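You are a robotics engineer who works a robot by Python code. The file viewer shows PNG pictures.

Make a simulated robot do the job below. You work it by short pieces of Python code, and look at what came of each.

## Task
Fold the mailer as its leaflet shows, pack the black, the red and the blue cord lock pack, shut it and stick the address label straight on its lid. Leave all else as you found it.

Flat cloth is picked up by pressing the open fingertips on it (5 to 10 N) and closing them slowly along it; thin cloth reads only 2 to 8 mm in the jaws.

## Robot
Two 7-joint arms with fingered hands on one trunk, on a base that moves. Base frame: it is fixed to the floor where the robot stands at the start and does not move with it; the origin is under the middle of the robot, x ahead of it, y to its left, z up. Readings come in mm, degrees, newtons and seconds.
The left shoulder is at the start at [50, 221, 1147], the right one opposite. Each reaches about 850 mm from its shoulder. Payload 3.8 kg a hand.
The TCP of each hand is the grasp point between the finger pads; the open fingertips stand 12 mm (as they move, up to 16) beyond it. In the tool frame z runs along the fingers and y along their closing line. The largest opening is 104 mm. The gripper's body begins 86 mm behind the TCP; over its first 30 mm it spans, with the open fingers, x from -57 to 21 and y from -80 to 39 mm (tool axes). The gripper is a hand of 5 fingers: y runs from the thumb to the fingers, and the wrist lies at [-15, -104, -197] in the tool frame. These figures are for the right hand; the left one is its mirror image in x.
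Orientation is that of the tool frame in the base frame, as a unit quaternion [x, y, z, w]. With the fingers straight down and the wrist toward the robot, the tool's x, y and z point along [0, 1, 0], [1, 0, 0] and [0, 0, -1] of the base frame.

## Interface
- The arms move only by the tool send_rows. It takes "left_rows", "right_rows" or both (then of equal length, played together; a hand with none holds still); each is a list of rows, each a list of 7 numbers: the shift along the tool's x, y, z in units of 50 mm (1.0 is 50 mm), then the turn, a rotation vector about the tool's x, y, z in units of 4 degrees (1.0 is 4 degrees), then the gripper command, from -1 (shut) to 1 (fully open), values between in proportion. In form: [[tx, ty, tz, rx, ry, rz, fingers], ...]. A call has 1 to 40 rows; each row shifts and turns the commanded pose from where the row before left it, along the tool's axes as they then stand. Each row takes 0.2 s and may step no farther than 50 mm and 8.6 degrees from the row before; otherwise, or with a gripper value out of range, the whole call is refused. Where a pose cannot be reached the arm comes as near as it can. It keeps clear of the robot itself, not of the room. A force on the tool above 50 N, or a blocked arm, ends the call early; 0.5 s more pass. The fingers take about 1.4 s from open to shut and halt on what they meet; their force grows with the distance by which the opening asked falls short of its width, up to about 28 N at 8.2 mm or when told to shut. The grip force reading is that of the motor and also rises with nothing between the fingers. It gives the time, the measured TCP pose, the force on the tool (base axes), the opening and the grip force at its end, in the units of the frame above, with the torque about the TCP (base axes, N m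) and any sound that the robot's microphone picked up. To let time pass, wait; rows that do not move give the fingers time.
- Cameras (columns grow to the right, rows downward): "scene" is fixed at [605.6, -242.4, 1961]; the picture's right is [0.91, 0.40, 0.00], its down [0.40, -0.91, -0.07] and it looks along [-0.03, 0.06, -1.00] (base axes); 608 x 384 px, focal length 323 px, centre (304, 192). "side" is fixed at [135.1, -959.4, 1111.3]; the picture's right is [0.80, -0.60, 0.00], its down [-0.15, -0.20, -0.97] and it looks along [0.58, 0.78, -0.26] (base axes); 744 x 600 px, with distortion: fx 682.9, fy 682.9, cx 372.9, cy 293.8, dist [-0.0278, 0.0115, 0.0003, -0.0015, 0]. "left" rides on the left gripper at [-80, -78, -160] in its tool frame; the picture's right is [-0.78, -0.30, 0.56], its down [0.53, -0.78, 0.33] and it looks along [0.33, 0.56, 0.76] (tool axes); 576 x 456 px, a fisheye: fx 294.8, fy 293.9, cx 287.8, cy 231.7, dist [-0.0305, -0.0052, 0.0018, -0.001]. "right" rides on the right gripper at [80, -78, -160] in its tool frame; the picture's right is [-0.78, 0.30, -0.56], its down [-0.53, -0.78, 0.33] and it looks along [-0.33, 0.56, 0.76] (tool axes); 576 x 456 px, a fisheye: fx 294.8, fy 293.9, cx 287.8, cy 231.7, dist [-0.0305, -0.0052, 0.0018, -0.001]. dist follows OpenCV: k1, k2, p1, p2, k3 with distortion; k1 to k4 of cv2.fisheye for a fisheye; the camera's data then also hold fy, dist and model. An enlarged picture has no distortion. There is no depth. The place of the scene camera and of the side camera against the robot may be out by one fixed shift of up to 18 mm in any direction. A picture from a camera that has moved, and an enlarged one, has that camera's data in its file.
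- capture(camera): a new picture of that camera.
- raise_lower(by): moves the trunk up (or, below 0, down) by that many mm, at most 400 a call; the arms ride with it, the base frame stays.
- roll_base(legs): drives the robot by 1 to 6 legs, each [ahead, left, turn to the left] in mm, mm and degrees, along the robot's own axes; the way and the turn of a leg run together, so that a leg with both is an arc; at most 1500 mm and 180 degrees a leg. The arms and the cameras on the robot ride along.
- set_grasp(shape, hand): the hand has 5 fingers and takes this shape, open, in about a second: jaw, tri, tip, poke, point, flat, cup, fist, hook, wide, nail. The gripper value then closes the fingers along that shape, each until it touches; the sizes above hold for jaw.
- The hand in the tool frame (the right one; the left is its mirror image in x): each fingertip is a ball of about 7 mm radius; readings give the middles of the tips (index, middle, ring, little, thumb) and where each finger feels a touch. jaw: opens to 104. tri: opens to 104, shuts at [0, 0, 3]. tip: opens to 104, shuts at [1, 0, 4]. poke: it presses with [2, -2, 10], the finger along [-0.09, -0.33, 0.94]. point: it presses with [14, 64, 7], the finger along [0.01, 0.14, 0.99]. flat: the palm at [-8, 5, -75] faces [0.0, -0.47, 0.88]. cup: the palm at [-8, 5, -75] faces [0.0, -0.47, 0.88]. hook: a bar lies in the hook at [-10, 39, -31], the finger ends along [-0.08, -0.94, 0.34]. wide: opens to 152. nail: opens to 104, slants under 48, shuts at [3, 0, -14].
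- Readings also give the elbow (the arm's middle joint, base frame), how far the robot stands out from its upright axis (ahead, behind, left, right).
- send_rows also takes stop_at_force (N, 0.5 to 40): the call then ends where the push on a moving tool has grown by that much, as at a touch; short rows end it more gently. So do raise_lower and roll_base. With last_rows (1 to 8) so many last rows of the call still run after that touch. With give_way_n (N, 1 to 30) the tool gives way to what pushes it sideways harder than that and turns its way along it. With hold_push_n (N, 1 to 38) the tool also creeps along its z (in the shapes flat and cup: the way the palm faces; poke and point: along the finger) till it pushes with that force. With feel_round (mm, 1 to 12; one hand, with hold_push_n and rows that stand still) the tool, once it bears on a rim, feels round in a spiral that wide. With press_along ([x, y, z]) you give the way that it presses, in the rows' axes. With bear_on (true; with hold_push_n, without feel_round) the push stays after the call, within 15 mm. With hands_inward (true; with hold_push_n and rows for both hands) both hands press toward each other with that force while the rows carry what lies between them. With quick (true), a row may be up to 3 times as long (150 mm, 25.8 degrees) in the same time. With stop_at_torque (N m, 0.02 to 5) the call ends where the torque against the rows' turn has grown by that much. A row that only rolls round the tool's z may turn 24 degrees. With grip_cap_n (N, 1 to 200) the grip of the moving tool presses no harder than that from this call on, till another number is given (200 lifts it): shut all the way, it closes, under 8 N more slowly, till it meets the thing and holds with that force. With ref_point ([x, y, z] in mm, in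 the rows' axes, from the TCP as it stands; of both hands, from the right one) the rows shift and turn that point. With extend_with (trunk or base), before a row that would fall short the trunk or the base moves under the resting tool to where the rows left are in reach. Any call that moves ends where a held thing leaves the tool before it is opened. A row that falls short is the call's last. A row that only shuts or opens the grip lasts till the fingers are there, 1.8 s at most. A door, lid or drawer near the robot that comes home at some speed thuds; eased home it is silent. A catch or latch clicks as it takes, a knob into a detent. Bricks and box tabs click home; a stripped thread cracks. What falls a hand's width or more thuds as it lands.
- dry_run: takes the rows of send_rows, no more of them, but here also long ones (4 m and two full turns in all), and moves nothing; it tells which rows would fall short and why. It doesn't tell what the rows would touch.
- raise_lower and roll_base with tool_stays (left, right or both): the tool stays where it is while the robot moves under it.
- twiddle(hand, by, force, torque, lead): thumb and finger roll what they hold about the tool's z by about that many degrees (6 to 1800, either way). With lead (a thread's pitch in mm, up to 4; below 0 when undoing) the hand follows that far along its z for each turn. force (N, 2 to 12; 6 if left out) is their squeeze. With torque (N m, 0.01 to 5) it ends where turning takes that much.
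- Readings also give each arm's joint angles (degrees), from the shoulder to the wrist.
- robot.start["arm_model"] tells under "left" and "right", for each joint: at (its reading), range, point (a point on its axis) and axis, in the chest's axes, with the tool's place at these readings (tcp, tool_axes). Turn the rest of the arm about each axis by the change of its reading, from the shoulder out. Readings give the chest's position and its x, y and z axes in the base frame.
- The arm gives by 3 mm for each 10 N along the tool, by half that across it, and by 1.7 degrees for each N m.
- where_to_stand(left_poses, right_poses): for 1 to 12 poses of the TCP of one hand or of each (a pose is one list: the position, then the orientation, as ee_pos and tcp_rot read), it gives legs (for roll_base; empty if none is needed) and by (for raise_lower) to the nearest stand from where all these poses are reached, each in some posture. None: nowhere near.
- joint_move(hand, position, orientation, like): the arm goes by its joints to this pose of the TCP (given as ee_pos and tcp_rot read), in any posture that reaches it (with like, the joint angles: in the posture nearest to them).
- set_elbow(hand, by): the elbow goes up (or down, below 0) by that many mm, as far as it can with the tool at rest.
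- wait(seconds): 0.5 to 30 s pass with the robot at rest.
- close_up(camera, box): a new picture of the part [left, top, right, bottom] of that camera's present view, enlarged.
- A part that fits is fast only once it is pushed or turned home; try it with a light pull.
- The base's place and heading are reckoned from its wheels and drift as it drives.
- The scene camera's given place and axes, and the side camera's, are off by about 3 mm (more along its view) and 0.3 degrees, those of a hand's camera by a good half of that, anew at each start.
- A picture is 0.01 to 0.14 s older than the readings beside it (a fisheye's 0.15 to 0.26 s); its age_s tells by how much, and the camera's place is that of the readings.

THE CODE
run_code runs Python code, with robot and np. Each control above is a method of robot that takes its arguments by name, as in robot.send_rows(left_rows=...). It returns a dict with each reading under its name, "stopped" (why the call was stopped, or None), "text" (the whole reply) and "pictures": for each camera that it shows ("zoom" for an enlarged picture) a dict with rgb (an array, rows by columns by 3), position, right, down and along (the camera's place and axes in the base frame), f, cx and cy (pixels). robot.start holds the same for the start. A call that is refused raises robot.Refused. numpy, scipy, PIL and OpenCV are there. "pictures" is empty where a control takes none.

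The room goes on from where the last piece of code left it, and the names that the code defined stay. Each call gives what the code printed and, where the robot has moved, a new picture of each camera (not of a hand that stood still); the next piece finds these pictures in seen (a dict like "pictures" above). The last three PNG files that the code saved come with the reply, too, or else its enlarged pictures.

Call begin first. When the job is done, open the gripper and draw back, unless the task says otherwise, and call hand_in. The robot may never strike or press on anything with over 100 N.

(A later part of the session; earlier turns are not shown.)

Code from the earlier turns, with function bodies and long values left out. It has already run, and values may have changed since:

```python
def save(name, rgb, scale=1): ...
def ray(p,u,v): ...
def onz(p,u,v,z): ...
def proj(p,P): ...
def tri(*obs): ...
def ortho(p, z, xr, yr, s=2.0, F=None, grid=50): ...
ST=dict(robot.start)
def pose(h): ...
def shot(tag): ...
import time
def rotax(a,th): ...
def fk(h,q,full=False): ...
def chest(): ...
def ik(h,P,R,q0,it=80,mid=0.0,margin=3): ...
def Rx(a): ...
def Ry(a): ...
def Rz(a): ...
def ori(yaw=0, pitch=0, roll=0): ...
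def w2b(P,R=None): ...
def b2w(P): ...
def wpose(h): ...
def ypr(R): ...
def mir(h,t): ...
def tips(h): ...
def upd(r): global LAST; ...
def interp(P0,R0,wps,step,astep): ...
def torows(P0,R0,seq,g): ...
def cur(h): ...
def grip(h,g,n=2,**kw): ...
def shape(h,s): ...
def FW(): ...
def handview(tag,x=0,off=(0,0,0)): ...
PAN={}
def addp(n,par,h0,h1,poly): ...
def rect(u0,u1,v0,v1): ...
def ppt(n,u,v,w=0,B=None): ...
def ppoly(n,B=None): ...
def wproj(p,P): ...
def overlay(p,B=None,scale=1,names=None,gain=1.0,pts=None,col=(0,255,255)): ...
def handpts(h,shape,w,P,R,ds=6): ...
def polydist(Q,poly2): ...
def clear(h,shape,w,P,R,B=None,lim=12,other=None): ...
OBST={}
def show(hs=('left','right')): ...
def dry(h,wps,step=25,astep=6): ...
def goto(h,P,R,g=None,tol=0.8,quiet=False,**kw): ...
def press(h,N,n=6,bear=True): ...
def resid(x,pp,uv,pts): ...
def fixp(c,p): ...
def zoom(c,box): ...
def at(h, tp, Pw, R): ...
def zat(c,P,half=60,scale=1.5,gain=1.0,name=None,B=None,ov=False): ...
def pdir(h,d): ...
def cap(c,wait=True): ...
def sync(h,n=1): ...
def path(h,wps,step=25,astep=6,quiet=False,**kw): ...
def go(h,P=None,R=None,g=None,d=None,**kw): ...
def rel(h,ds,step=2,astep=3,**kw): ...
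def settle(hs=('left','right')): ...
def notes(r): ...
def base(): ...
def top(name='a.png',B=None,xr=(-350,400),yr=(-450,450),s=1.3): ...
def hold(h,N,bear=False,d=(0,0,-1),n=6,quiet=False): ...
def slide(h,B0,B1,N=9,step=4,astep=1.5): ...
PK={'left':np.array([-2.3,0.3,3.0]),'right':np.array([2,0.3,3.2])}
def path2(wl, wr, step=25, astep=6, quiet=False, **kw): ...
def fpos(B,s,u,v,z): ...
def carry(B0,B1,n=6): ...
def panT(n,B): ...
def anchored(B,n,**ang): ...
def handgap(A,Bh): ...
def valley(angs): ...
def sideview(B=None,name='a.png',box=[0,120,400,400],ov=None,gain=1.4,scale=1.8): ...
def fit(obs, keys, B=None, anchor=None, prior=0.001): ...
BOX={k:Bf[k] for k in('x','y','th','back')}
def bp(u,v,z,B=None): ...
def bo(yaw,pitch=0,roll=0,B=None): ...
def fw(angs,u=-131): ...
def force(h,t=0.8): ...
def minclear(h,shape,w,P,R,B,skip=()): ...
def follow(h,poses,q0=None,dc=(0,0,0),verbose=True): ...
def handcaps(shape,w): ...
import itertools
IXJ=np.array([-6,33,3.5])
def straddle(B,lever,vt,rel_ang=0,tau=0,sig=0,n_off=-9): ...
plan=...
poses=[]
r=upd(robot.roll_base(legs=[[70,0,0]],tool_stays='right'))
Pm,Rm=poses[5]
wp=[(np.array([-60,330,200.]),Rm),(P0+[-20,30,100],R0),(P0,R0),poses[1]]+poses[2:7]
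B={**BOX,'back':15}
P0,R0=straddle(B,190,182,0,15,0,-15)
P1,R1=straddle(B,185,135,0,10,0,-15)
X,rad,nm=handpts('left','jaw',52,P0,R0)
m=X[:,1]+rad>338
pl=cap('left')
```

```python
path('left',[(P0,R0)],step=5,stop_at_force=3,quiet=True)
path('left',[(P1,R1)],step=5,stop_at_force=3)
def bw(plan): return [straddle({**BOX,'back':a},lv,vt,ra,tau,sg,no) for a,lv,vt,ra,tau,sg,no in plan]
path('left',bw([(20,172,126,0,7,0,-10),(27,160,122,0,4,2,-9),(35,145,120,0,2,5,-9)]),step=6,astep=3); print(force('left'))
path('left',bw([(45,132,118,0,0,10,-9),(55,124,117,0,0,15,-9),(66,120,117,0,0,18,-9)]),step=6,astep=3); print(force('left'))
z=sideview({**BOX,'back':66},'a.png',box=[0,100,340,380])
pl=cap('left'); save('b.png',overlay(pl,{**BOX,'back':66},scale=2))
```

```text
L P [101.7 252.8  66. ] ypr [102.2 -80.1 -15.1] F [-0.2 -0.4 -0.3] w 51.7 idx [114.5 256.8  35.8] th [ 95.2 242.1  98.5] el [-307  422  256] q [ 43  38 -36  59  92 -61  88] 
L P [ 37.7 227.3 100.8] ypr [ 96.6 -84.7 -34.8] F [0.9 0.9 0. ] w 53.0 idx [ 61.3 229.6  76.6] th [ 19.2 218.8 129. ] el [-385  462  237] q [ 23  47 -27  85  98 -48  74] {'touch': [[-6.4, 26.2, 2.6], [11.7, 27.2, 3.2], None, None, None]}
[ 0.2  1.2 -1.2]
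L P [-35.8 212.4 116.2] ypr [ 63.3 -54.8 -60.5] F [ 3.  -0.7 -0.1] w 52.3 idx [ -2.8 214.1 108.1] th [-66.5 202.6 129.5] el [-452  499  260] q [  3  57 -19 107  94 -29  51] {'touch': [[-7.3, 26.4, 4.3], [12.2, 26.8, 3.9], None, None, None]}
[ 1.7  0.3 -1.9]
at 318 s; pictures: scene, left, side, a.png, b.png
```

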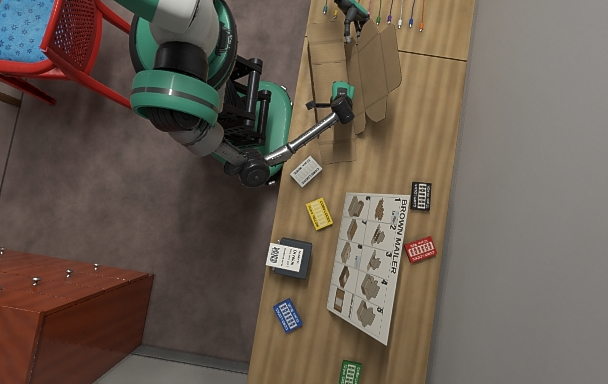

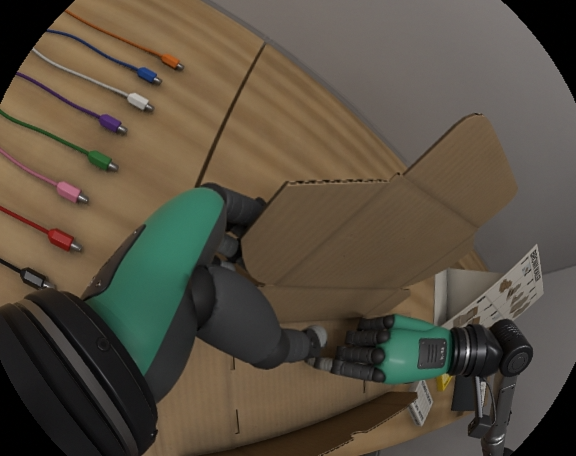

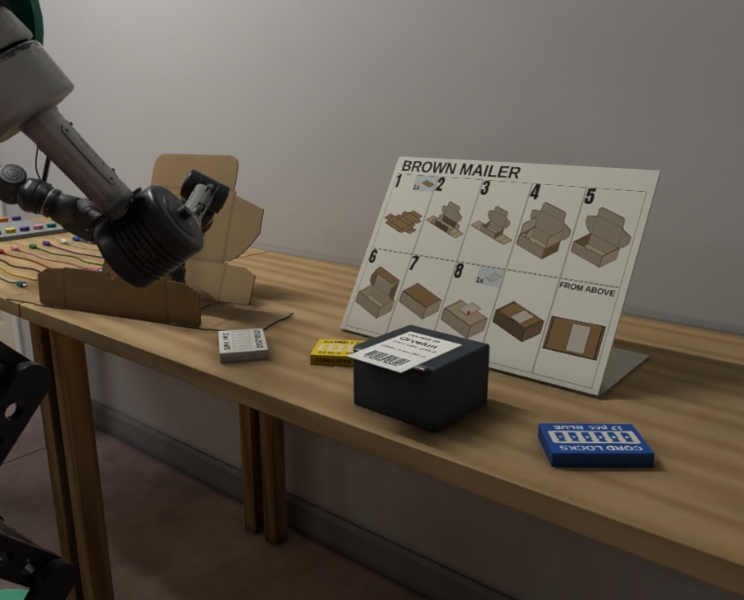

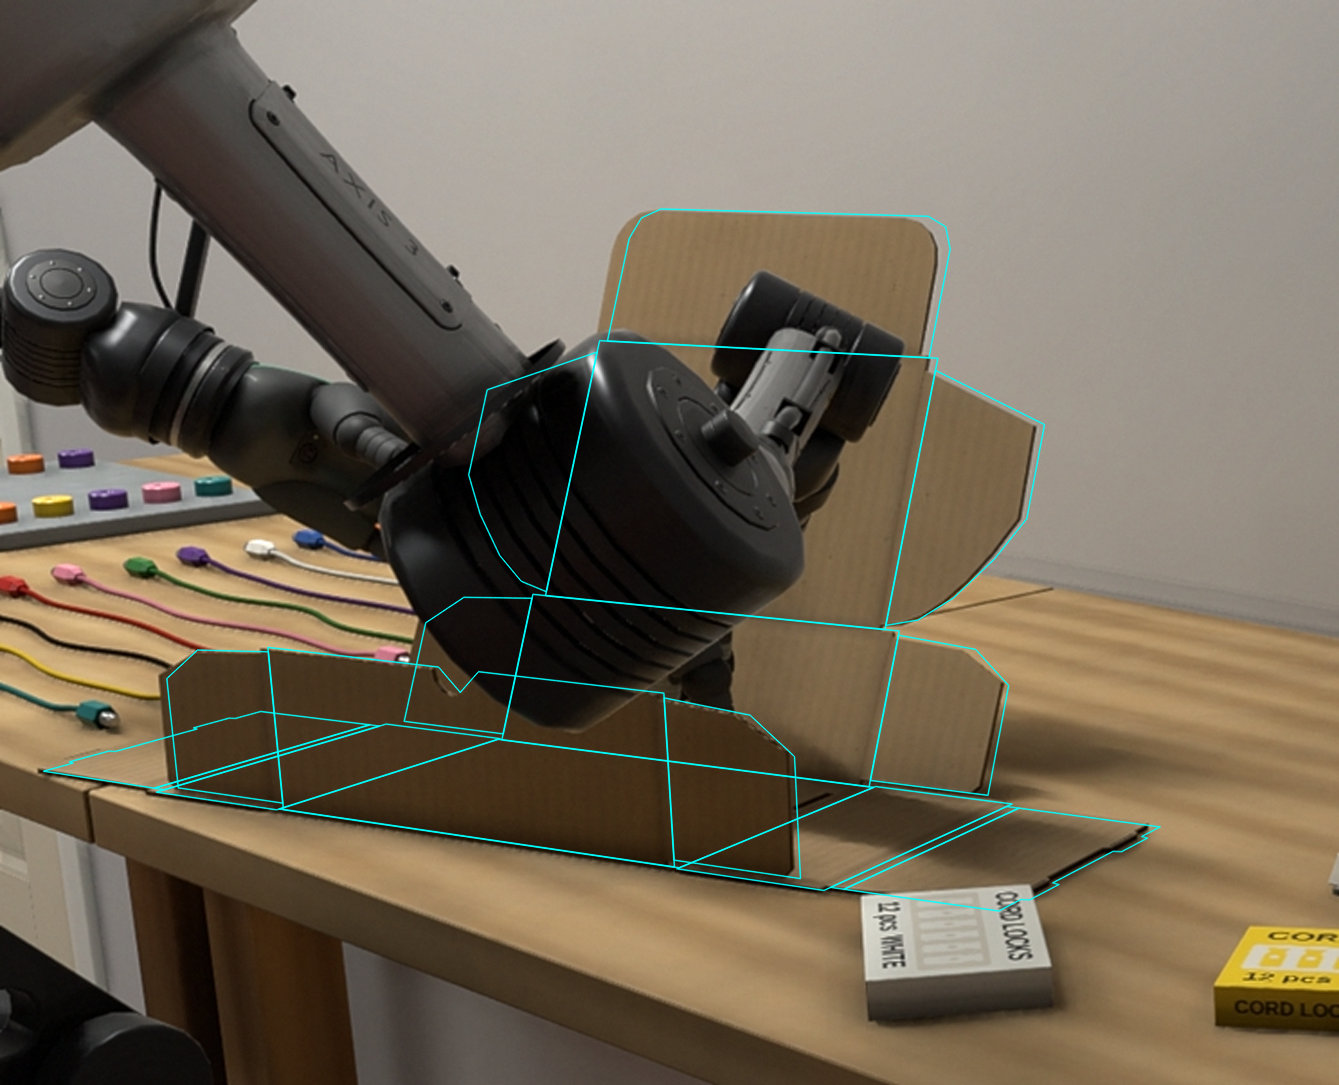

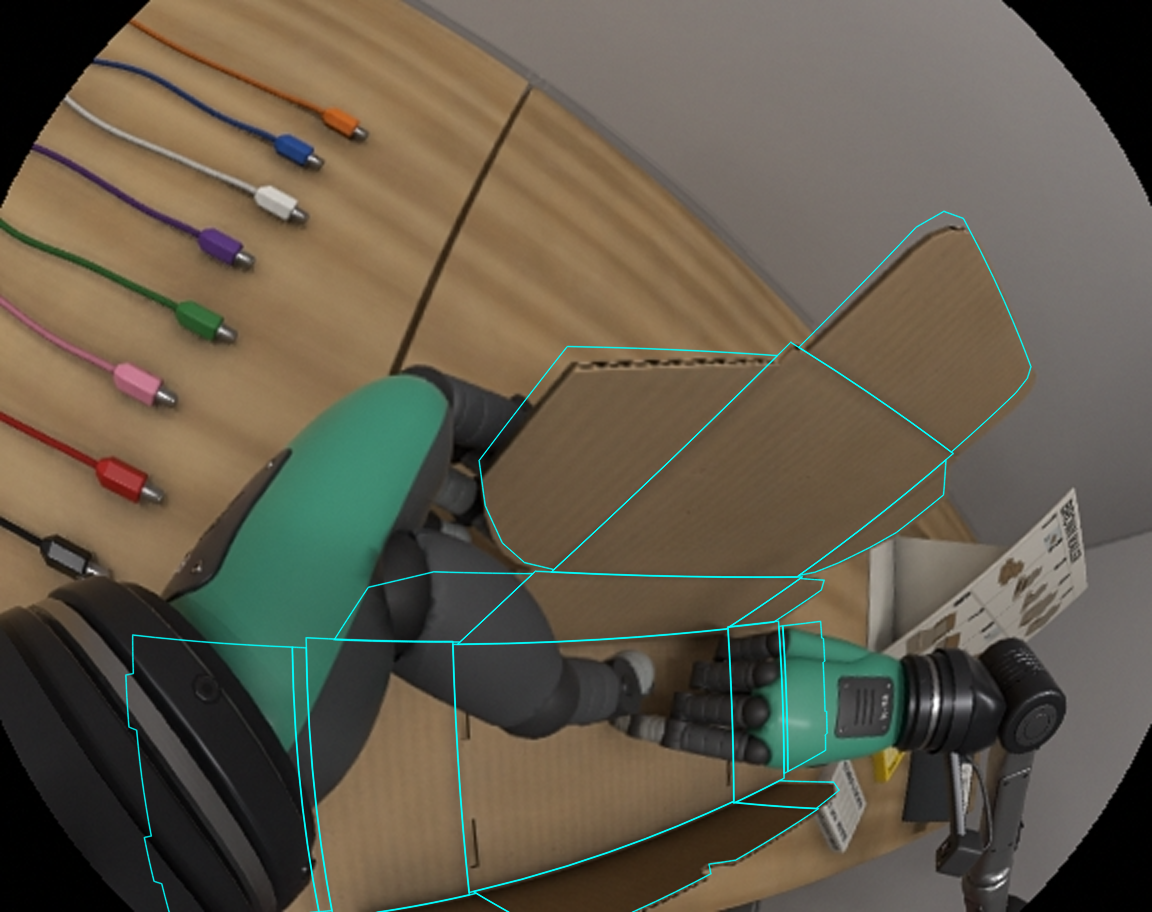

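```python
path('left',bw([(55,124,117,0,0,15,-9),(45,130,118,0,0,10,-9),(36,135,120,0,0,8,-9)]),step=6,astep=3)
z=sideview({**BOX,'back':40},'a.png',box=[0,100,340,380])
rel('right',[[0,0,12]],step=2,quiet=True); rel('right',[[0,0,95]],step=12,quiet=True)
shape('right','poke'); settle(['right'])
RH=bo(93,46); PH=at('right',PK['right'],bp(-38,-30,10),RH)
print(clear('right','poke',0,PH,RH,{**BOX,'back':116},lim=25))
dry('right',[(PH+[0,0,110],RH),(PH,RH)])
res=follow('right',[(PH+[0,0,110],RH),(PH,RH)])
```

```text
L P [ 27.4 228.1  98.2] ypr [ 92.3 -84.  -36. ] F [ 0.9  0.  -0.3] w 52.2 idx [ 51.9 228.5  75.7] th [  7.8 220.5 126. ] el [-385  465  240] q [ 23  47 -27  84 100 -50  69] 
off by [ 0.9 -2.8 -9.3]
off by [ -1.1  -4.2 -10.7]
{'floor': ('f0', 3), 'front': ('palm', 8), 'back': ('palm', 12), 'lid': ('palm', 2), 'sideR': ('t', 9), 'efR': ('palm', 13), 'ebR': ('palm', 14), 'dustR': ('palm', 8), 'table': ('f0', 6)}
every row is in reach
right fingertips at the last pose, as now bent (base frame): [[480.0, 180.0, 792.0], [510.0, 153.0, 823.0], [528.0, 155.0, 828.0], [541.0, 157.0, 830.0], [495.0, 150.0, 820.0]]
[ 24  23 -27  88 111 -83 -84] 0.0 0.0 el [-366. -286.  179.]
[  25   18  -30   66  109  -85 -102] 0.0 0.0 el [-360. -258.  173.]
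at 327 s; pictures: scene, right, left, side, a.png
```

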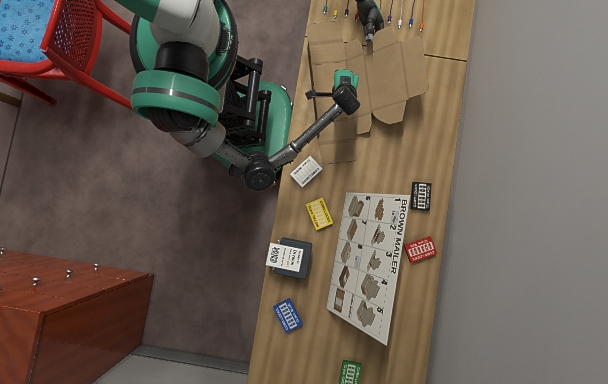

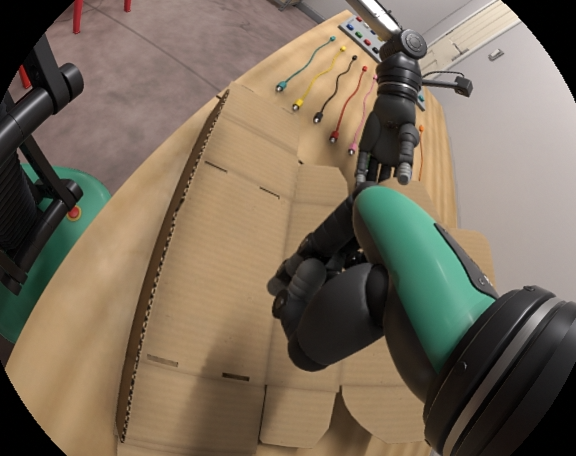

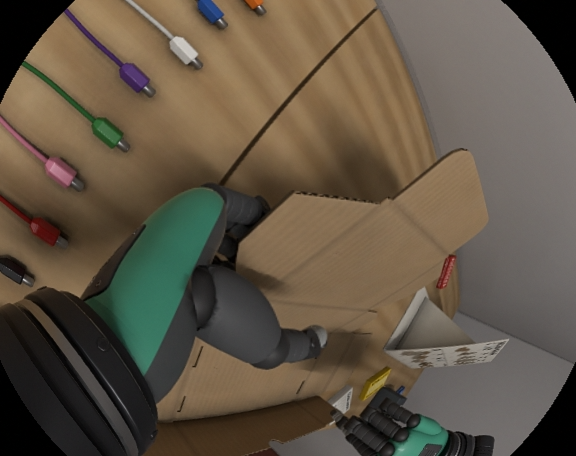

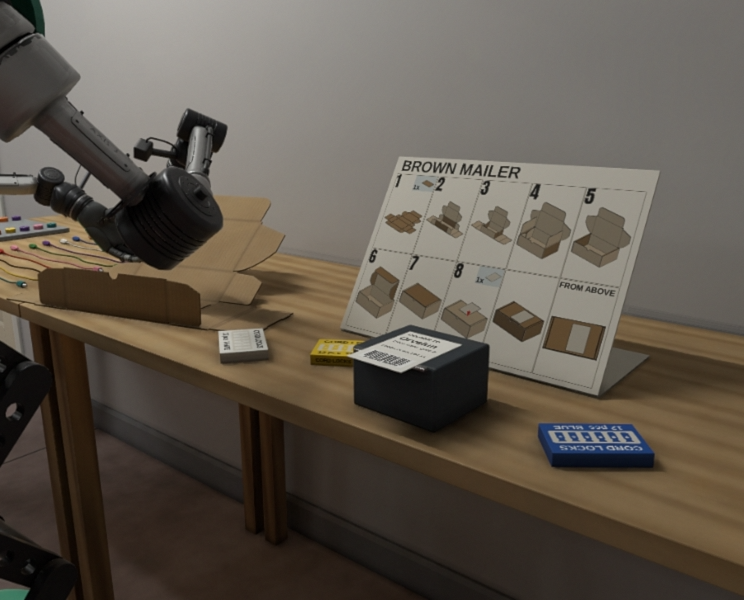

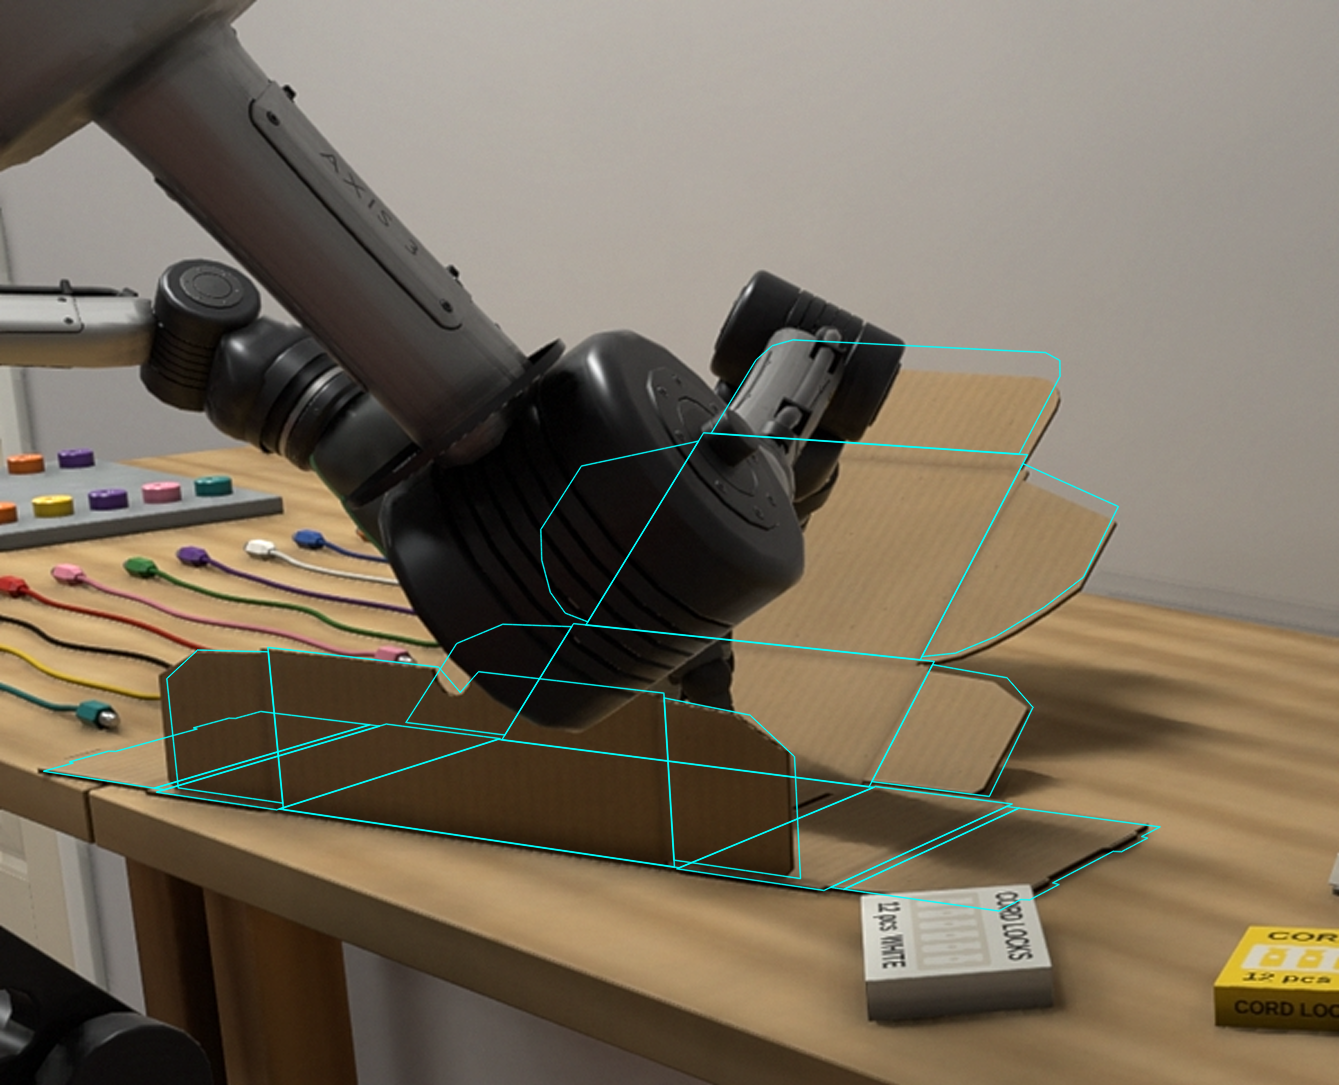

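```python
path('right',[(PH+[0,0,110],RH),(PH+[0,0,16],RH)],step=15)
rel('right',[0,0,-24],step=2,stop_at_force=2,quiet=True)
hold('right',14,bear=True)
path('left',bw([(45,132,118,0,0,10,-9),(55,130,117,0,0,15,-9),(66,130,117,0,0,18,-9),(78,130,117,0,0,20,-9),(90,130,117,0,0,23,-9),(100,130,117,2,0,26,-9)]),step=6,astep=3); print(force('left')); show('right')
z=sideview({**BOX,'back':100},'a.png',box=[0,100,340,380])
pl=cap('left'); save('b.png',overlay(pl,{**BOX,'back':100},scale=2))
```

```text
R P [-127.2   32.6   29. ] ypr [105.3  46.2  -0.4] F [-0.  -1.  -0.1] w 0.0 idx [-130.5   34.7   26.5] th [-124.4    0.3   55.4] el [-366 -251  168] q [ 23  16 -25  70 105 -88 -99] 
  > stopped in row 12 (right hand): the force on the tool changed by as much as was asked
R P [-127.3   31.7    7.4] ypr [105.5  46.   -0.6] F [-1.6 -2.5 15.6] w 0.0 idx [-129.9   35.2    6.3] th [-124.4   -0.5   33.9] el [-362 -244  170] q [  24   14  -25   64  104  -88 -103] {'touch': [[2.2, -1.0, 6.8], None, None, None, [0.7, -51.2, -45.0]]}
L P [-106.8  196.6  120.4] ypr [ -4.2  18.5 -62.4] F [1.2 0.4 0.5] w 52.2 idx [-74.7 196.9 129.2] th [-139.5  186.5  114.1] el [-546  483  253] q [-27  50  -3 124  91 -10  14] {'touch': [[-5.5, 27.6, 3.8], [11.7, 27.8, 3.8], None, None, None]}
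[ 1.6  0.3 -0.5]
R P [-127.1   31.8    7.4] ypr [105.4  46.   -0.7] F [-0.6 -2.4 12.5] w 0.0 idx [-129.8   34.6    6.6] th [-124.4   -0.4   33.9] el [-361 -243  170] q [  24   14  -25   64  104  -88 -103] {'touch': [[1.5, -1.4, 7.0], None, None, None, [0.5, -51.0, -44.8]]}
at 343 s; pictures: scene, right, left, side, a.png, b.png
```

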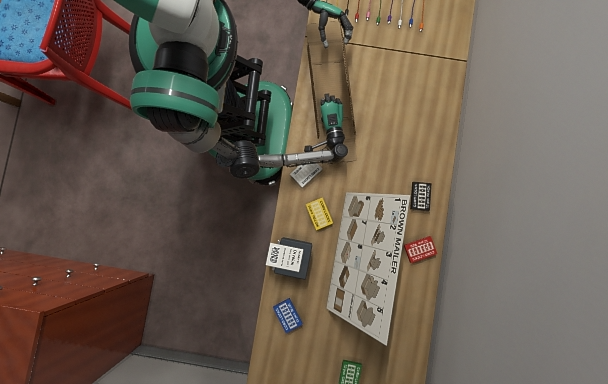

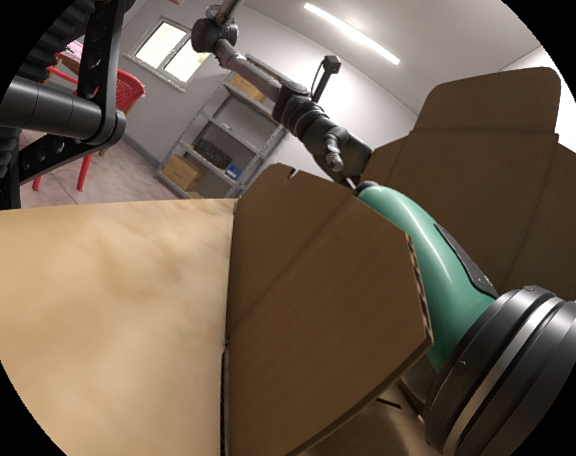

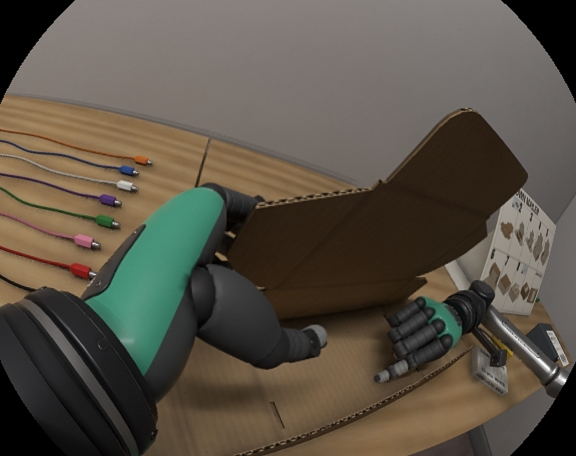

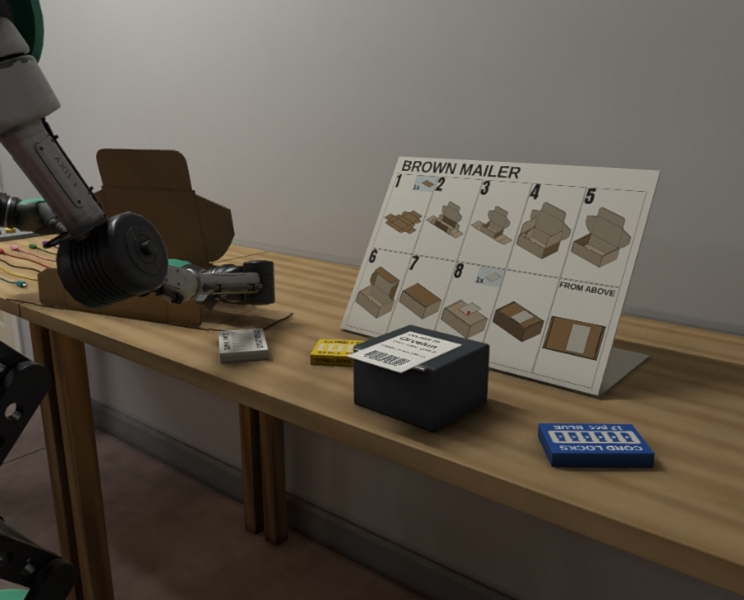

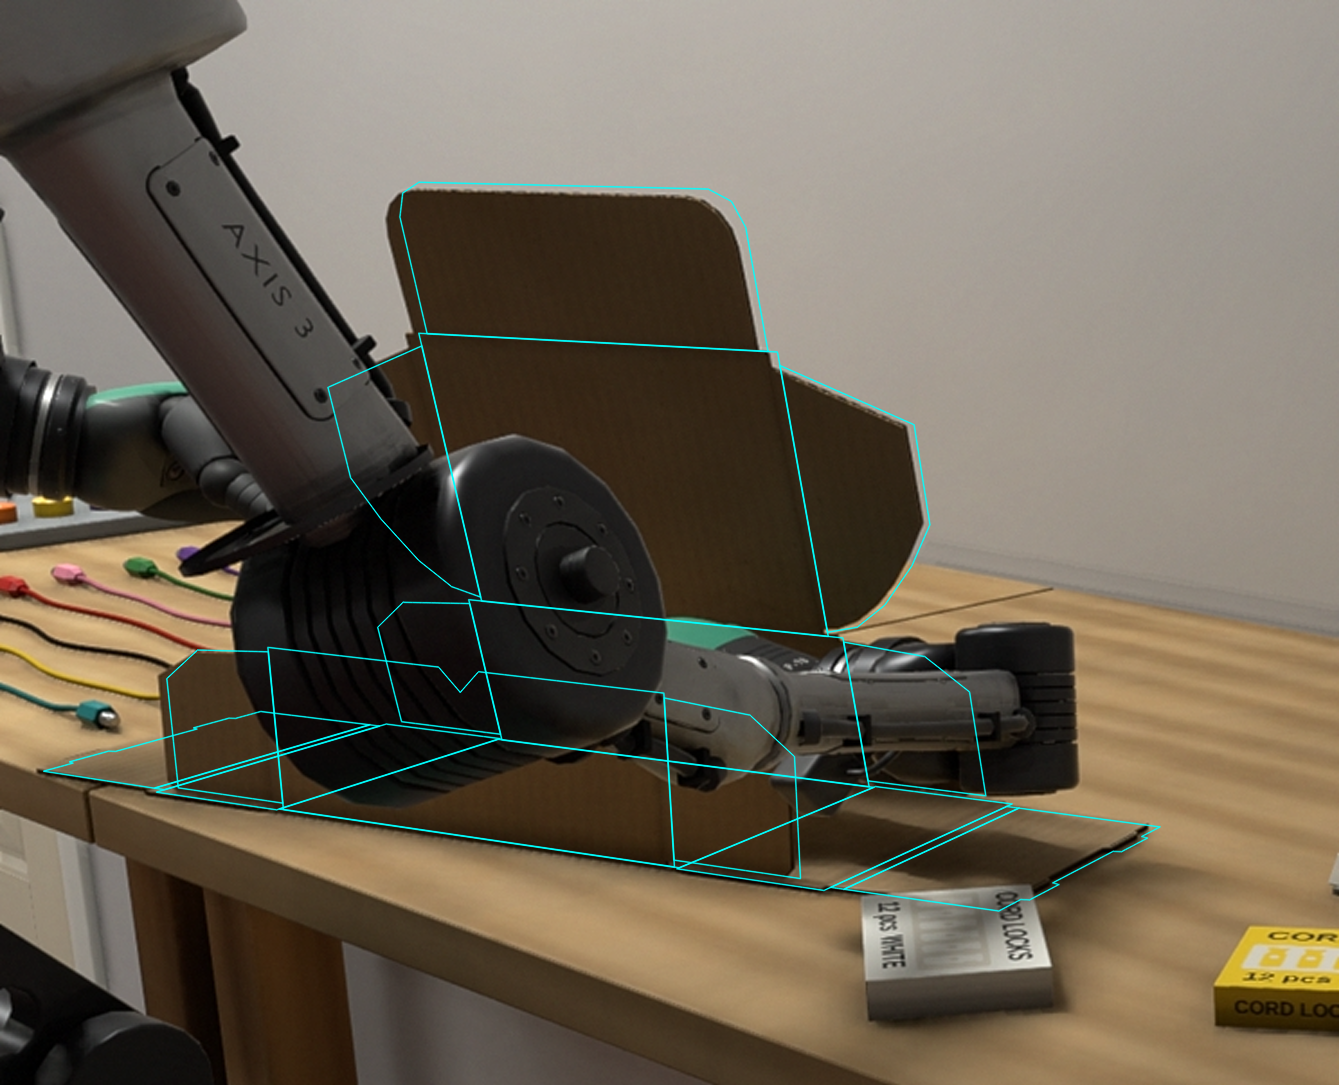

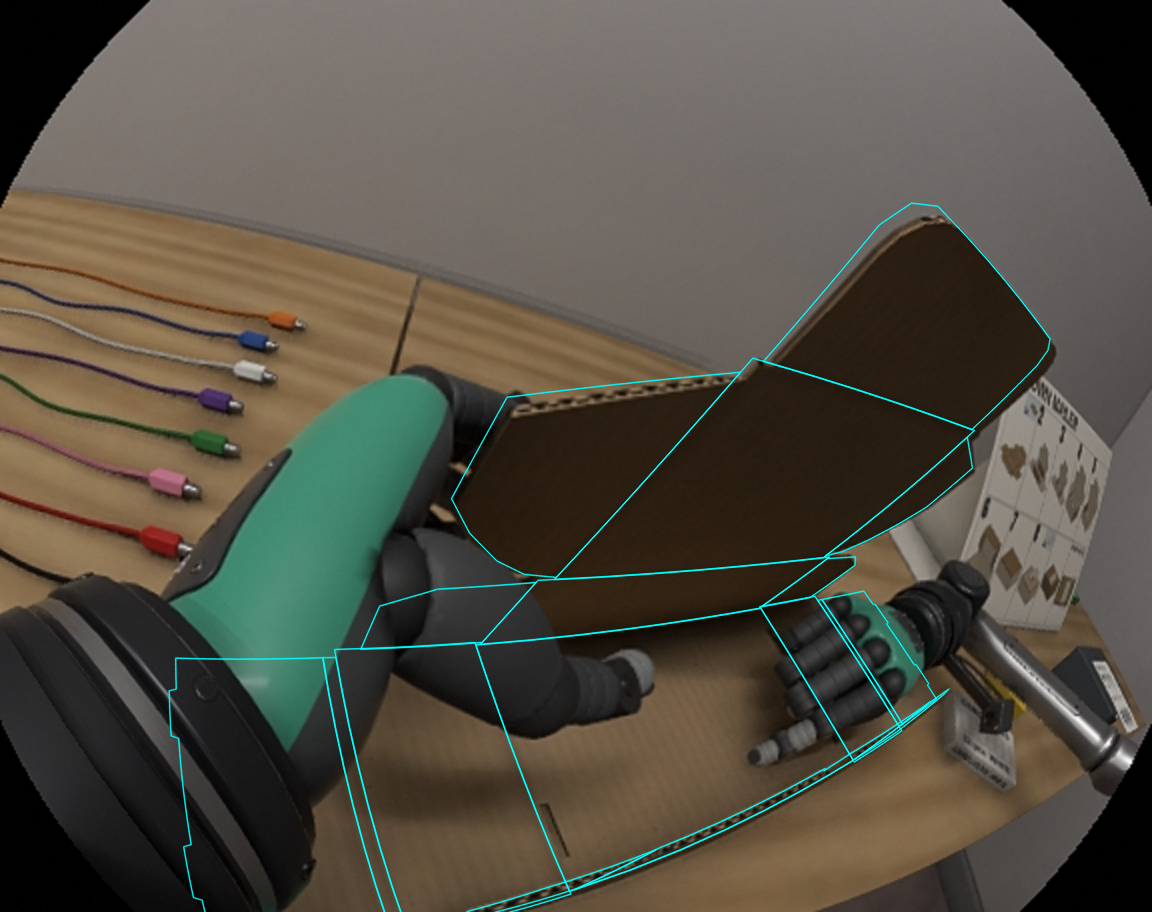

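```python
pp=[(108,132,117,6,0,27,-9),(116,134,117,12,0,28,-9)]
for (P,R),a in zip(bw(pp),pp): print(clear('left','jaw',52,P,R,{**BOX,'back':a[0]},lim=15))
path('left',bw(pp),step=5,astep=3); print(force('left',2)); show('right')
z=sideview({**BOX,'back':116},'a.png',box=[0,100,340,380])
path('left',bw([(108,132,117,6,0,27,-9),(100,130,117,2,0,26,-9),(90,130,117,0,0,23,-9),(82,130,117,0,0,20,-9),(74,130,117,0,0,20,-9)]),step=6,astep=3); print(force('left',2))
z=sideview({**BOX,'back':83},'b.png',box=[0,100,340,380])
```

```text
{'lid': ('f0', 9), 'dustL': ('f2', -3)}
{'lid': ('f0', 9), 'dustL': ('f2', -6)}
L P [-140.2  188.1  113.7] ypr [-12.9  28.7 -58.4] F [ 1.7 -0.2  0.6] w 52.3 idx [-109.2  187.9  125.6] th [-172.1  178.4  103.7] el [-603  441  236] q [-36  38   3 127  99 -14 -11] {'touch': [None, [11.8, 28.0, 5.6], [29.3, 28.2, 0.6], None, None]}
[1.1 0.7 0.5]
R P [-126.5   31.6    6.7] ypr [105.4  45.8  -0.7] F [ 0.7 -2.4 14.1] w 0.0 idx [-129.3   35.5    6.2] th [-123.8   -0.5   33.3] el [-360 -241  171] q [  24   14  -25   64  104  -88 -103] {'touch': [[1.7, -0.2, 7.1], None, None, None, [-0.5, -51.5, -45.7]]}
L P [-48.6 209.  127.2] ypr [ 48.8 -39.1 -64.4] F [-0.1 -0.5 -0.2] w 52.3 idx [-15.7 210.1 123. ] th [-80.8 198.8 135.8] el [-476  490  245] q [ -6  53 -10 113  86 -29  48] 
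[-0.  -0.4 -0.2]
at 353 s; pictures: scene, left, side, a.png, b.png
```

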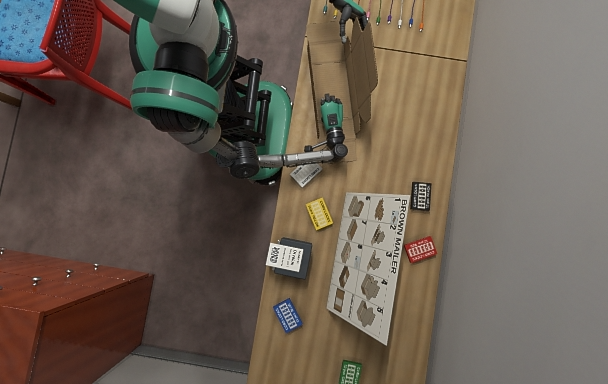

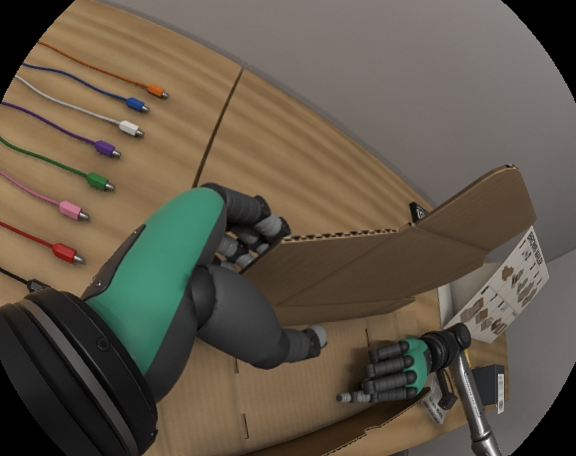

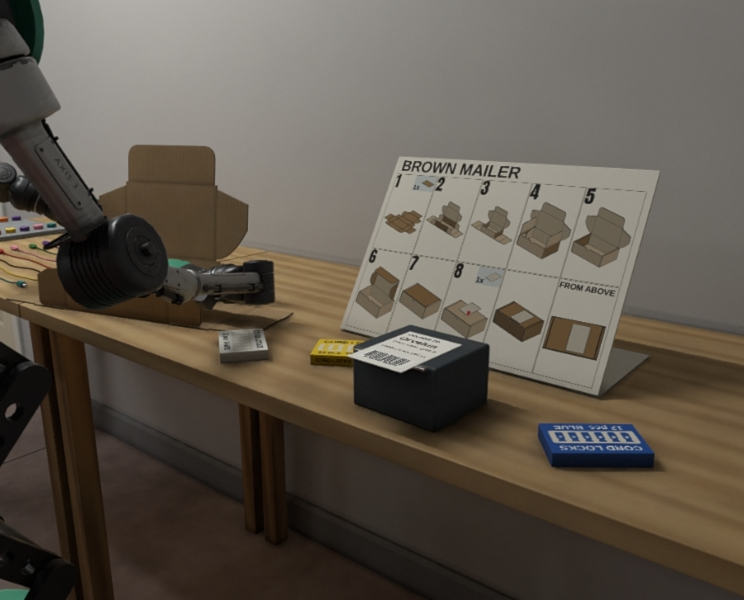

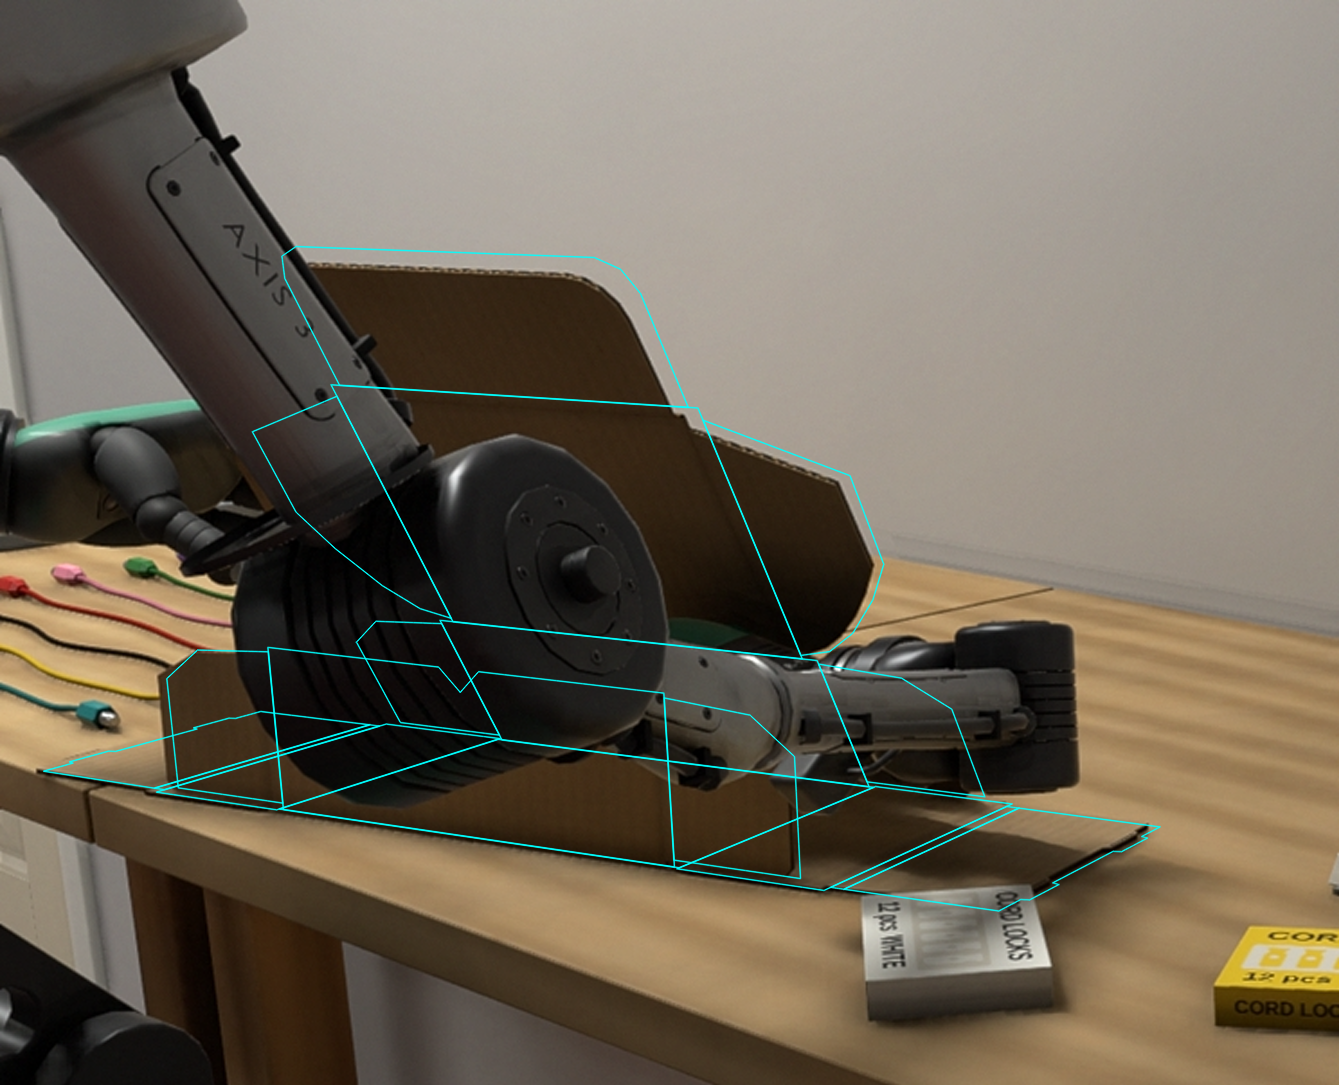

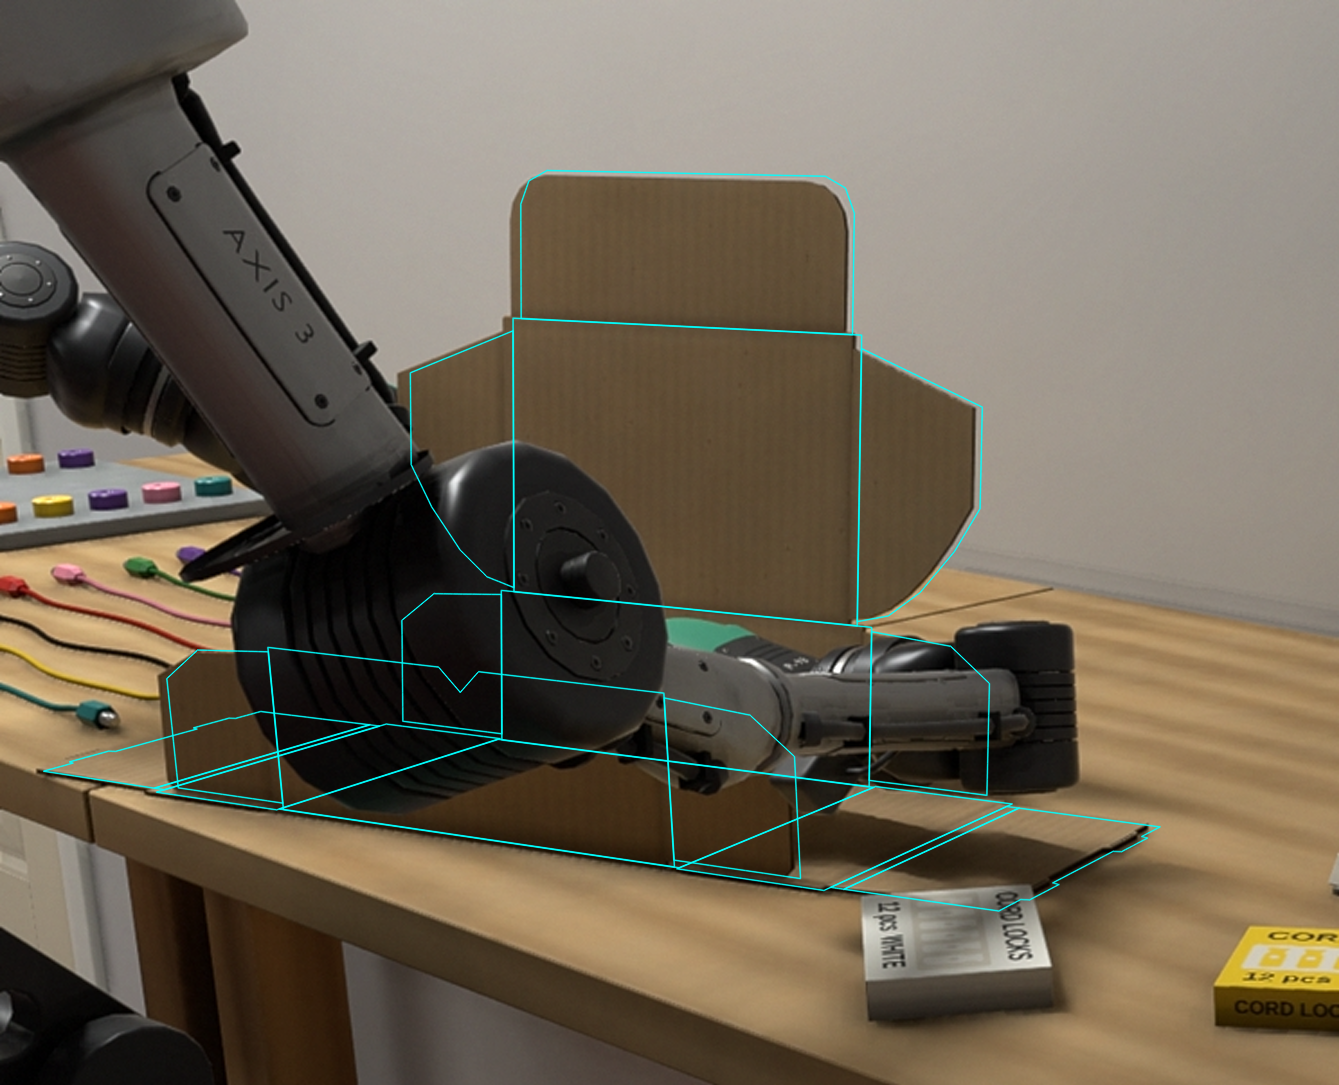

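```python
BOX['back']=83.5; BOX['lid']=0.5
vb=Rz(BOX['th'])[:,1]
rel('left',[75*vb+[-3,0,0],30*vb+[-30,0,30]],step=12,quiet=True)
_HP={}
def hp(h,shape,w):
    k=(h,shape,round(w))
    if k not in _HP:
        X,rad,nm=handpts(h,shape,w,np.zeros(3),np.eye(3),ds=9); _HP[k]=(X,rad,np.array(nm))
    return _HP[k]
def clrN(h,shape,w,Ps,Rs,B,tp,touch=(),other=None,tipr=14,skip=()):
    # min clearance for many poses; points within tipr of the working tip are ignored for the touched panels
    X0,rad,nm=hp(h,shape,w); X=(np.einsum('kij,nj->kni',Rs,X0)+Ps[:,None]); K,N=X.shape[:2]; X=X.reshape(-1,3)
    near=np.linalg.norm(X0-np.array(tp),axis=1)<tipr
    best=np.full(K,99.); who=['']*K
    def put(n,d,tch):
        d=d.reshape(K,N)-rad
        if tch: d[:,near]=99
        else: d[:,near]+=4
        i=d.argmin(1); v=d[np.arange(K),i]
        for k in np.where(v<best)[0]: best[k]=v[k]; who[k]=n+':'+nm[i[k]]
    for n in PAN:
        if n in skip: continue
        Rp,t=panT(n,B); Q=(X-t)@Rp; poly=PAN[n]['poly'][:,:2]
        lo,hi=poly.min(0),poly.max(0); d=np.sqrt((np.maximum(np.maximum(lo-Q[:,:2],Q[:,:2]-hi),0)**2).sum(1)+Q[:,2]**2)
        m=d<70
        if m.any() and len(poly)>4: d[m]=polydist(Q[m],poly)
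        put(n,d-1.5,n in touch)
    put('table',X[:,2]-np.where((X[:,1]>325)|((X[:,1]<-165)&(X[:,0]<-70)),20,0),'table' in touch)
    for n,(Rp,t,poly) in OBST.items(): put(n,polydist((X-t)@Rp,poly)-18,False)
    if other is not None:
        from scipy.spatial import cKDTree
        Y,r2,_=handpts(*other,ds=10); d=np.full(len(X),999.)
        for rr in np.unique(r2): d=np.minimum(d,cKDTree(Y[r2==rr]).query(X,distance_upper_bound=150)[0]-rr)
        put('hand',d-12,False)
    return best,who
def planfinger(h,shape,w,tp,steps,yaws,pitches,rolls=(0,),other=None,capc=12,pref=None,wsm=0.06,**kw):
    # steps: (point, box state, touched panels)
    cand=np.array(list(itertools.product(yaws,pitches,rolls)),float); Rs=np.array([bo(*c) for c in cand])
    costs=[];info=[]
    for Q,B,tch in steps:
        Ps=np.array(Q)-Rs@np.array(tp); c,who=clrN(h,shape,w,Ps,Rs,B,tp,tch,other,**kw); info.append((c,who,Ps))
        cost=np.maximum(capc-c,0)**2*0.15
        if pref is not None: cost=cost+0.02*np.abs(cand-np.array(pref)).sum(1)
        costs.append(cost)
    D=np.linalg.norm(cand[:,None]-cand[None],axis=2); D=wsm*D+0.002*D**2
    acc=costs[0]; bk=[]
    for c in costs[1:]:
        M=acc[:,None]+D; bk.append(M.argmin(0)); acc=M.min(0)+c
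    i=acc.argmin(); idx=[i]
    for b in bk[::-1]: i=b[i]; idx.append(i)
    idx=idx[::-1]; out=[]
    for k,i in enumerate(idx):
        print(k,np.round(steps[k][0]),cand[i],round(info[k][0][i],1),info[k][1][i]); out.append((info[k][2][i],Rs[i]))
    return out
def earsteps(n,angs,rad=50,zc=52,B=None):
    B=B or BOX; s=1 if n[-1]=='L' else -1; su=-1 if n[1]=='f' else 1; st=[]
    for a in angs:
        b={**B,n:max(a,0)}; off=-9 if a>=0 else -20
        st.append((ppt(n,su*(68.7+zc-1.5),s*(110+rad),off,b),b,(n,)))
    return st
RHAND=('right','poke',0,*wpose('right'))
angs=[-1,0,20,40,60,80,100,120]
t0=time.time()
pf=planfinger('left','poke',0,PK['left'],earsteps('efL',angs,48,53),range(-110,-9,20),(0,15,30,45),(0,),other=RHAND,pref=(-50,15,0))
pb=planfinger('left','poke',0,PK['left'],earsteps('ebL',angs,52,50,{**BOX,'efL':85}),range(-120,-19,20),(0,15,30,45),(-15,0,15),other=RHAND,pref=(-60,20,0))
print(time.time()-t0)
```

```text
0 [-220.  208.   54.] [-30.  45.   0.] 12.5 efL:f0
1 [-210.  211.   53.] [-30.  45.   0.] 1.7 efL:f0
2 [-193.  214.   53.] [-30.  45.   0.] 1.9 efL:f0
3 [-176.  212.   52.] [-30.  45.   0.] 1.8 efL:f0
4 [-161.  205.   52.] [-30.  45.   0.] 1.5 efL:f0
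5 [-150.  192.   52.] [-30.  45.   0.] 1.0 efL:f0
6 [-143.  177.   52.] [-10.   0.   0.] 1.5 efL:f0
7 [-142.  160.   52.] [-10.   0.   0.] 4.7 efL:t
0 [-44. 251.  47.] [-80.  30. -15.] 11.8 dustL:palm
1 [-55. 249.  49.] [-60.  30. -15.] 3.5 ebL:f0
2 [-73. 245.  51.] [-40.  30. -15.] 3.7 ebL:f0
3 [-88. 235.  53.] [-40.  30. -15.] 3.5 ebL:f0
4 [-99. 220.  54.] [-40.  45. -15.] 4.1 ebL:f0
5 [-104.  203.   55.] [-40.  45. -15.] 4.5 ebL:f0
6 [-104.  185.   56.] [-40.  45. -15.] 4.4 ebL:f0
7 [-97. 168.  55.] [-60.  45.   0.] 2.6 ebL:f0
0.748438835144043
at 356 s; pictures: scene, left, side
```

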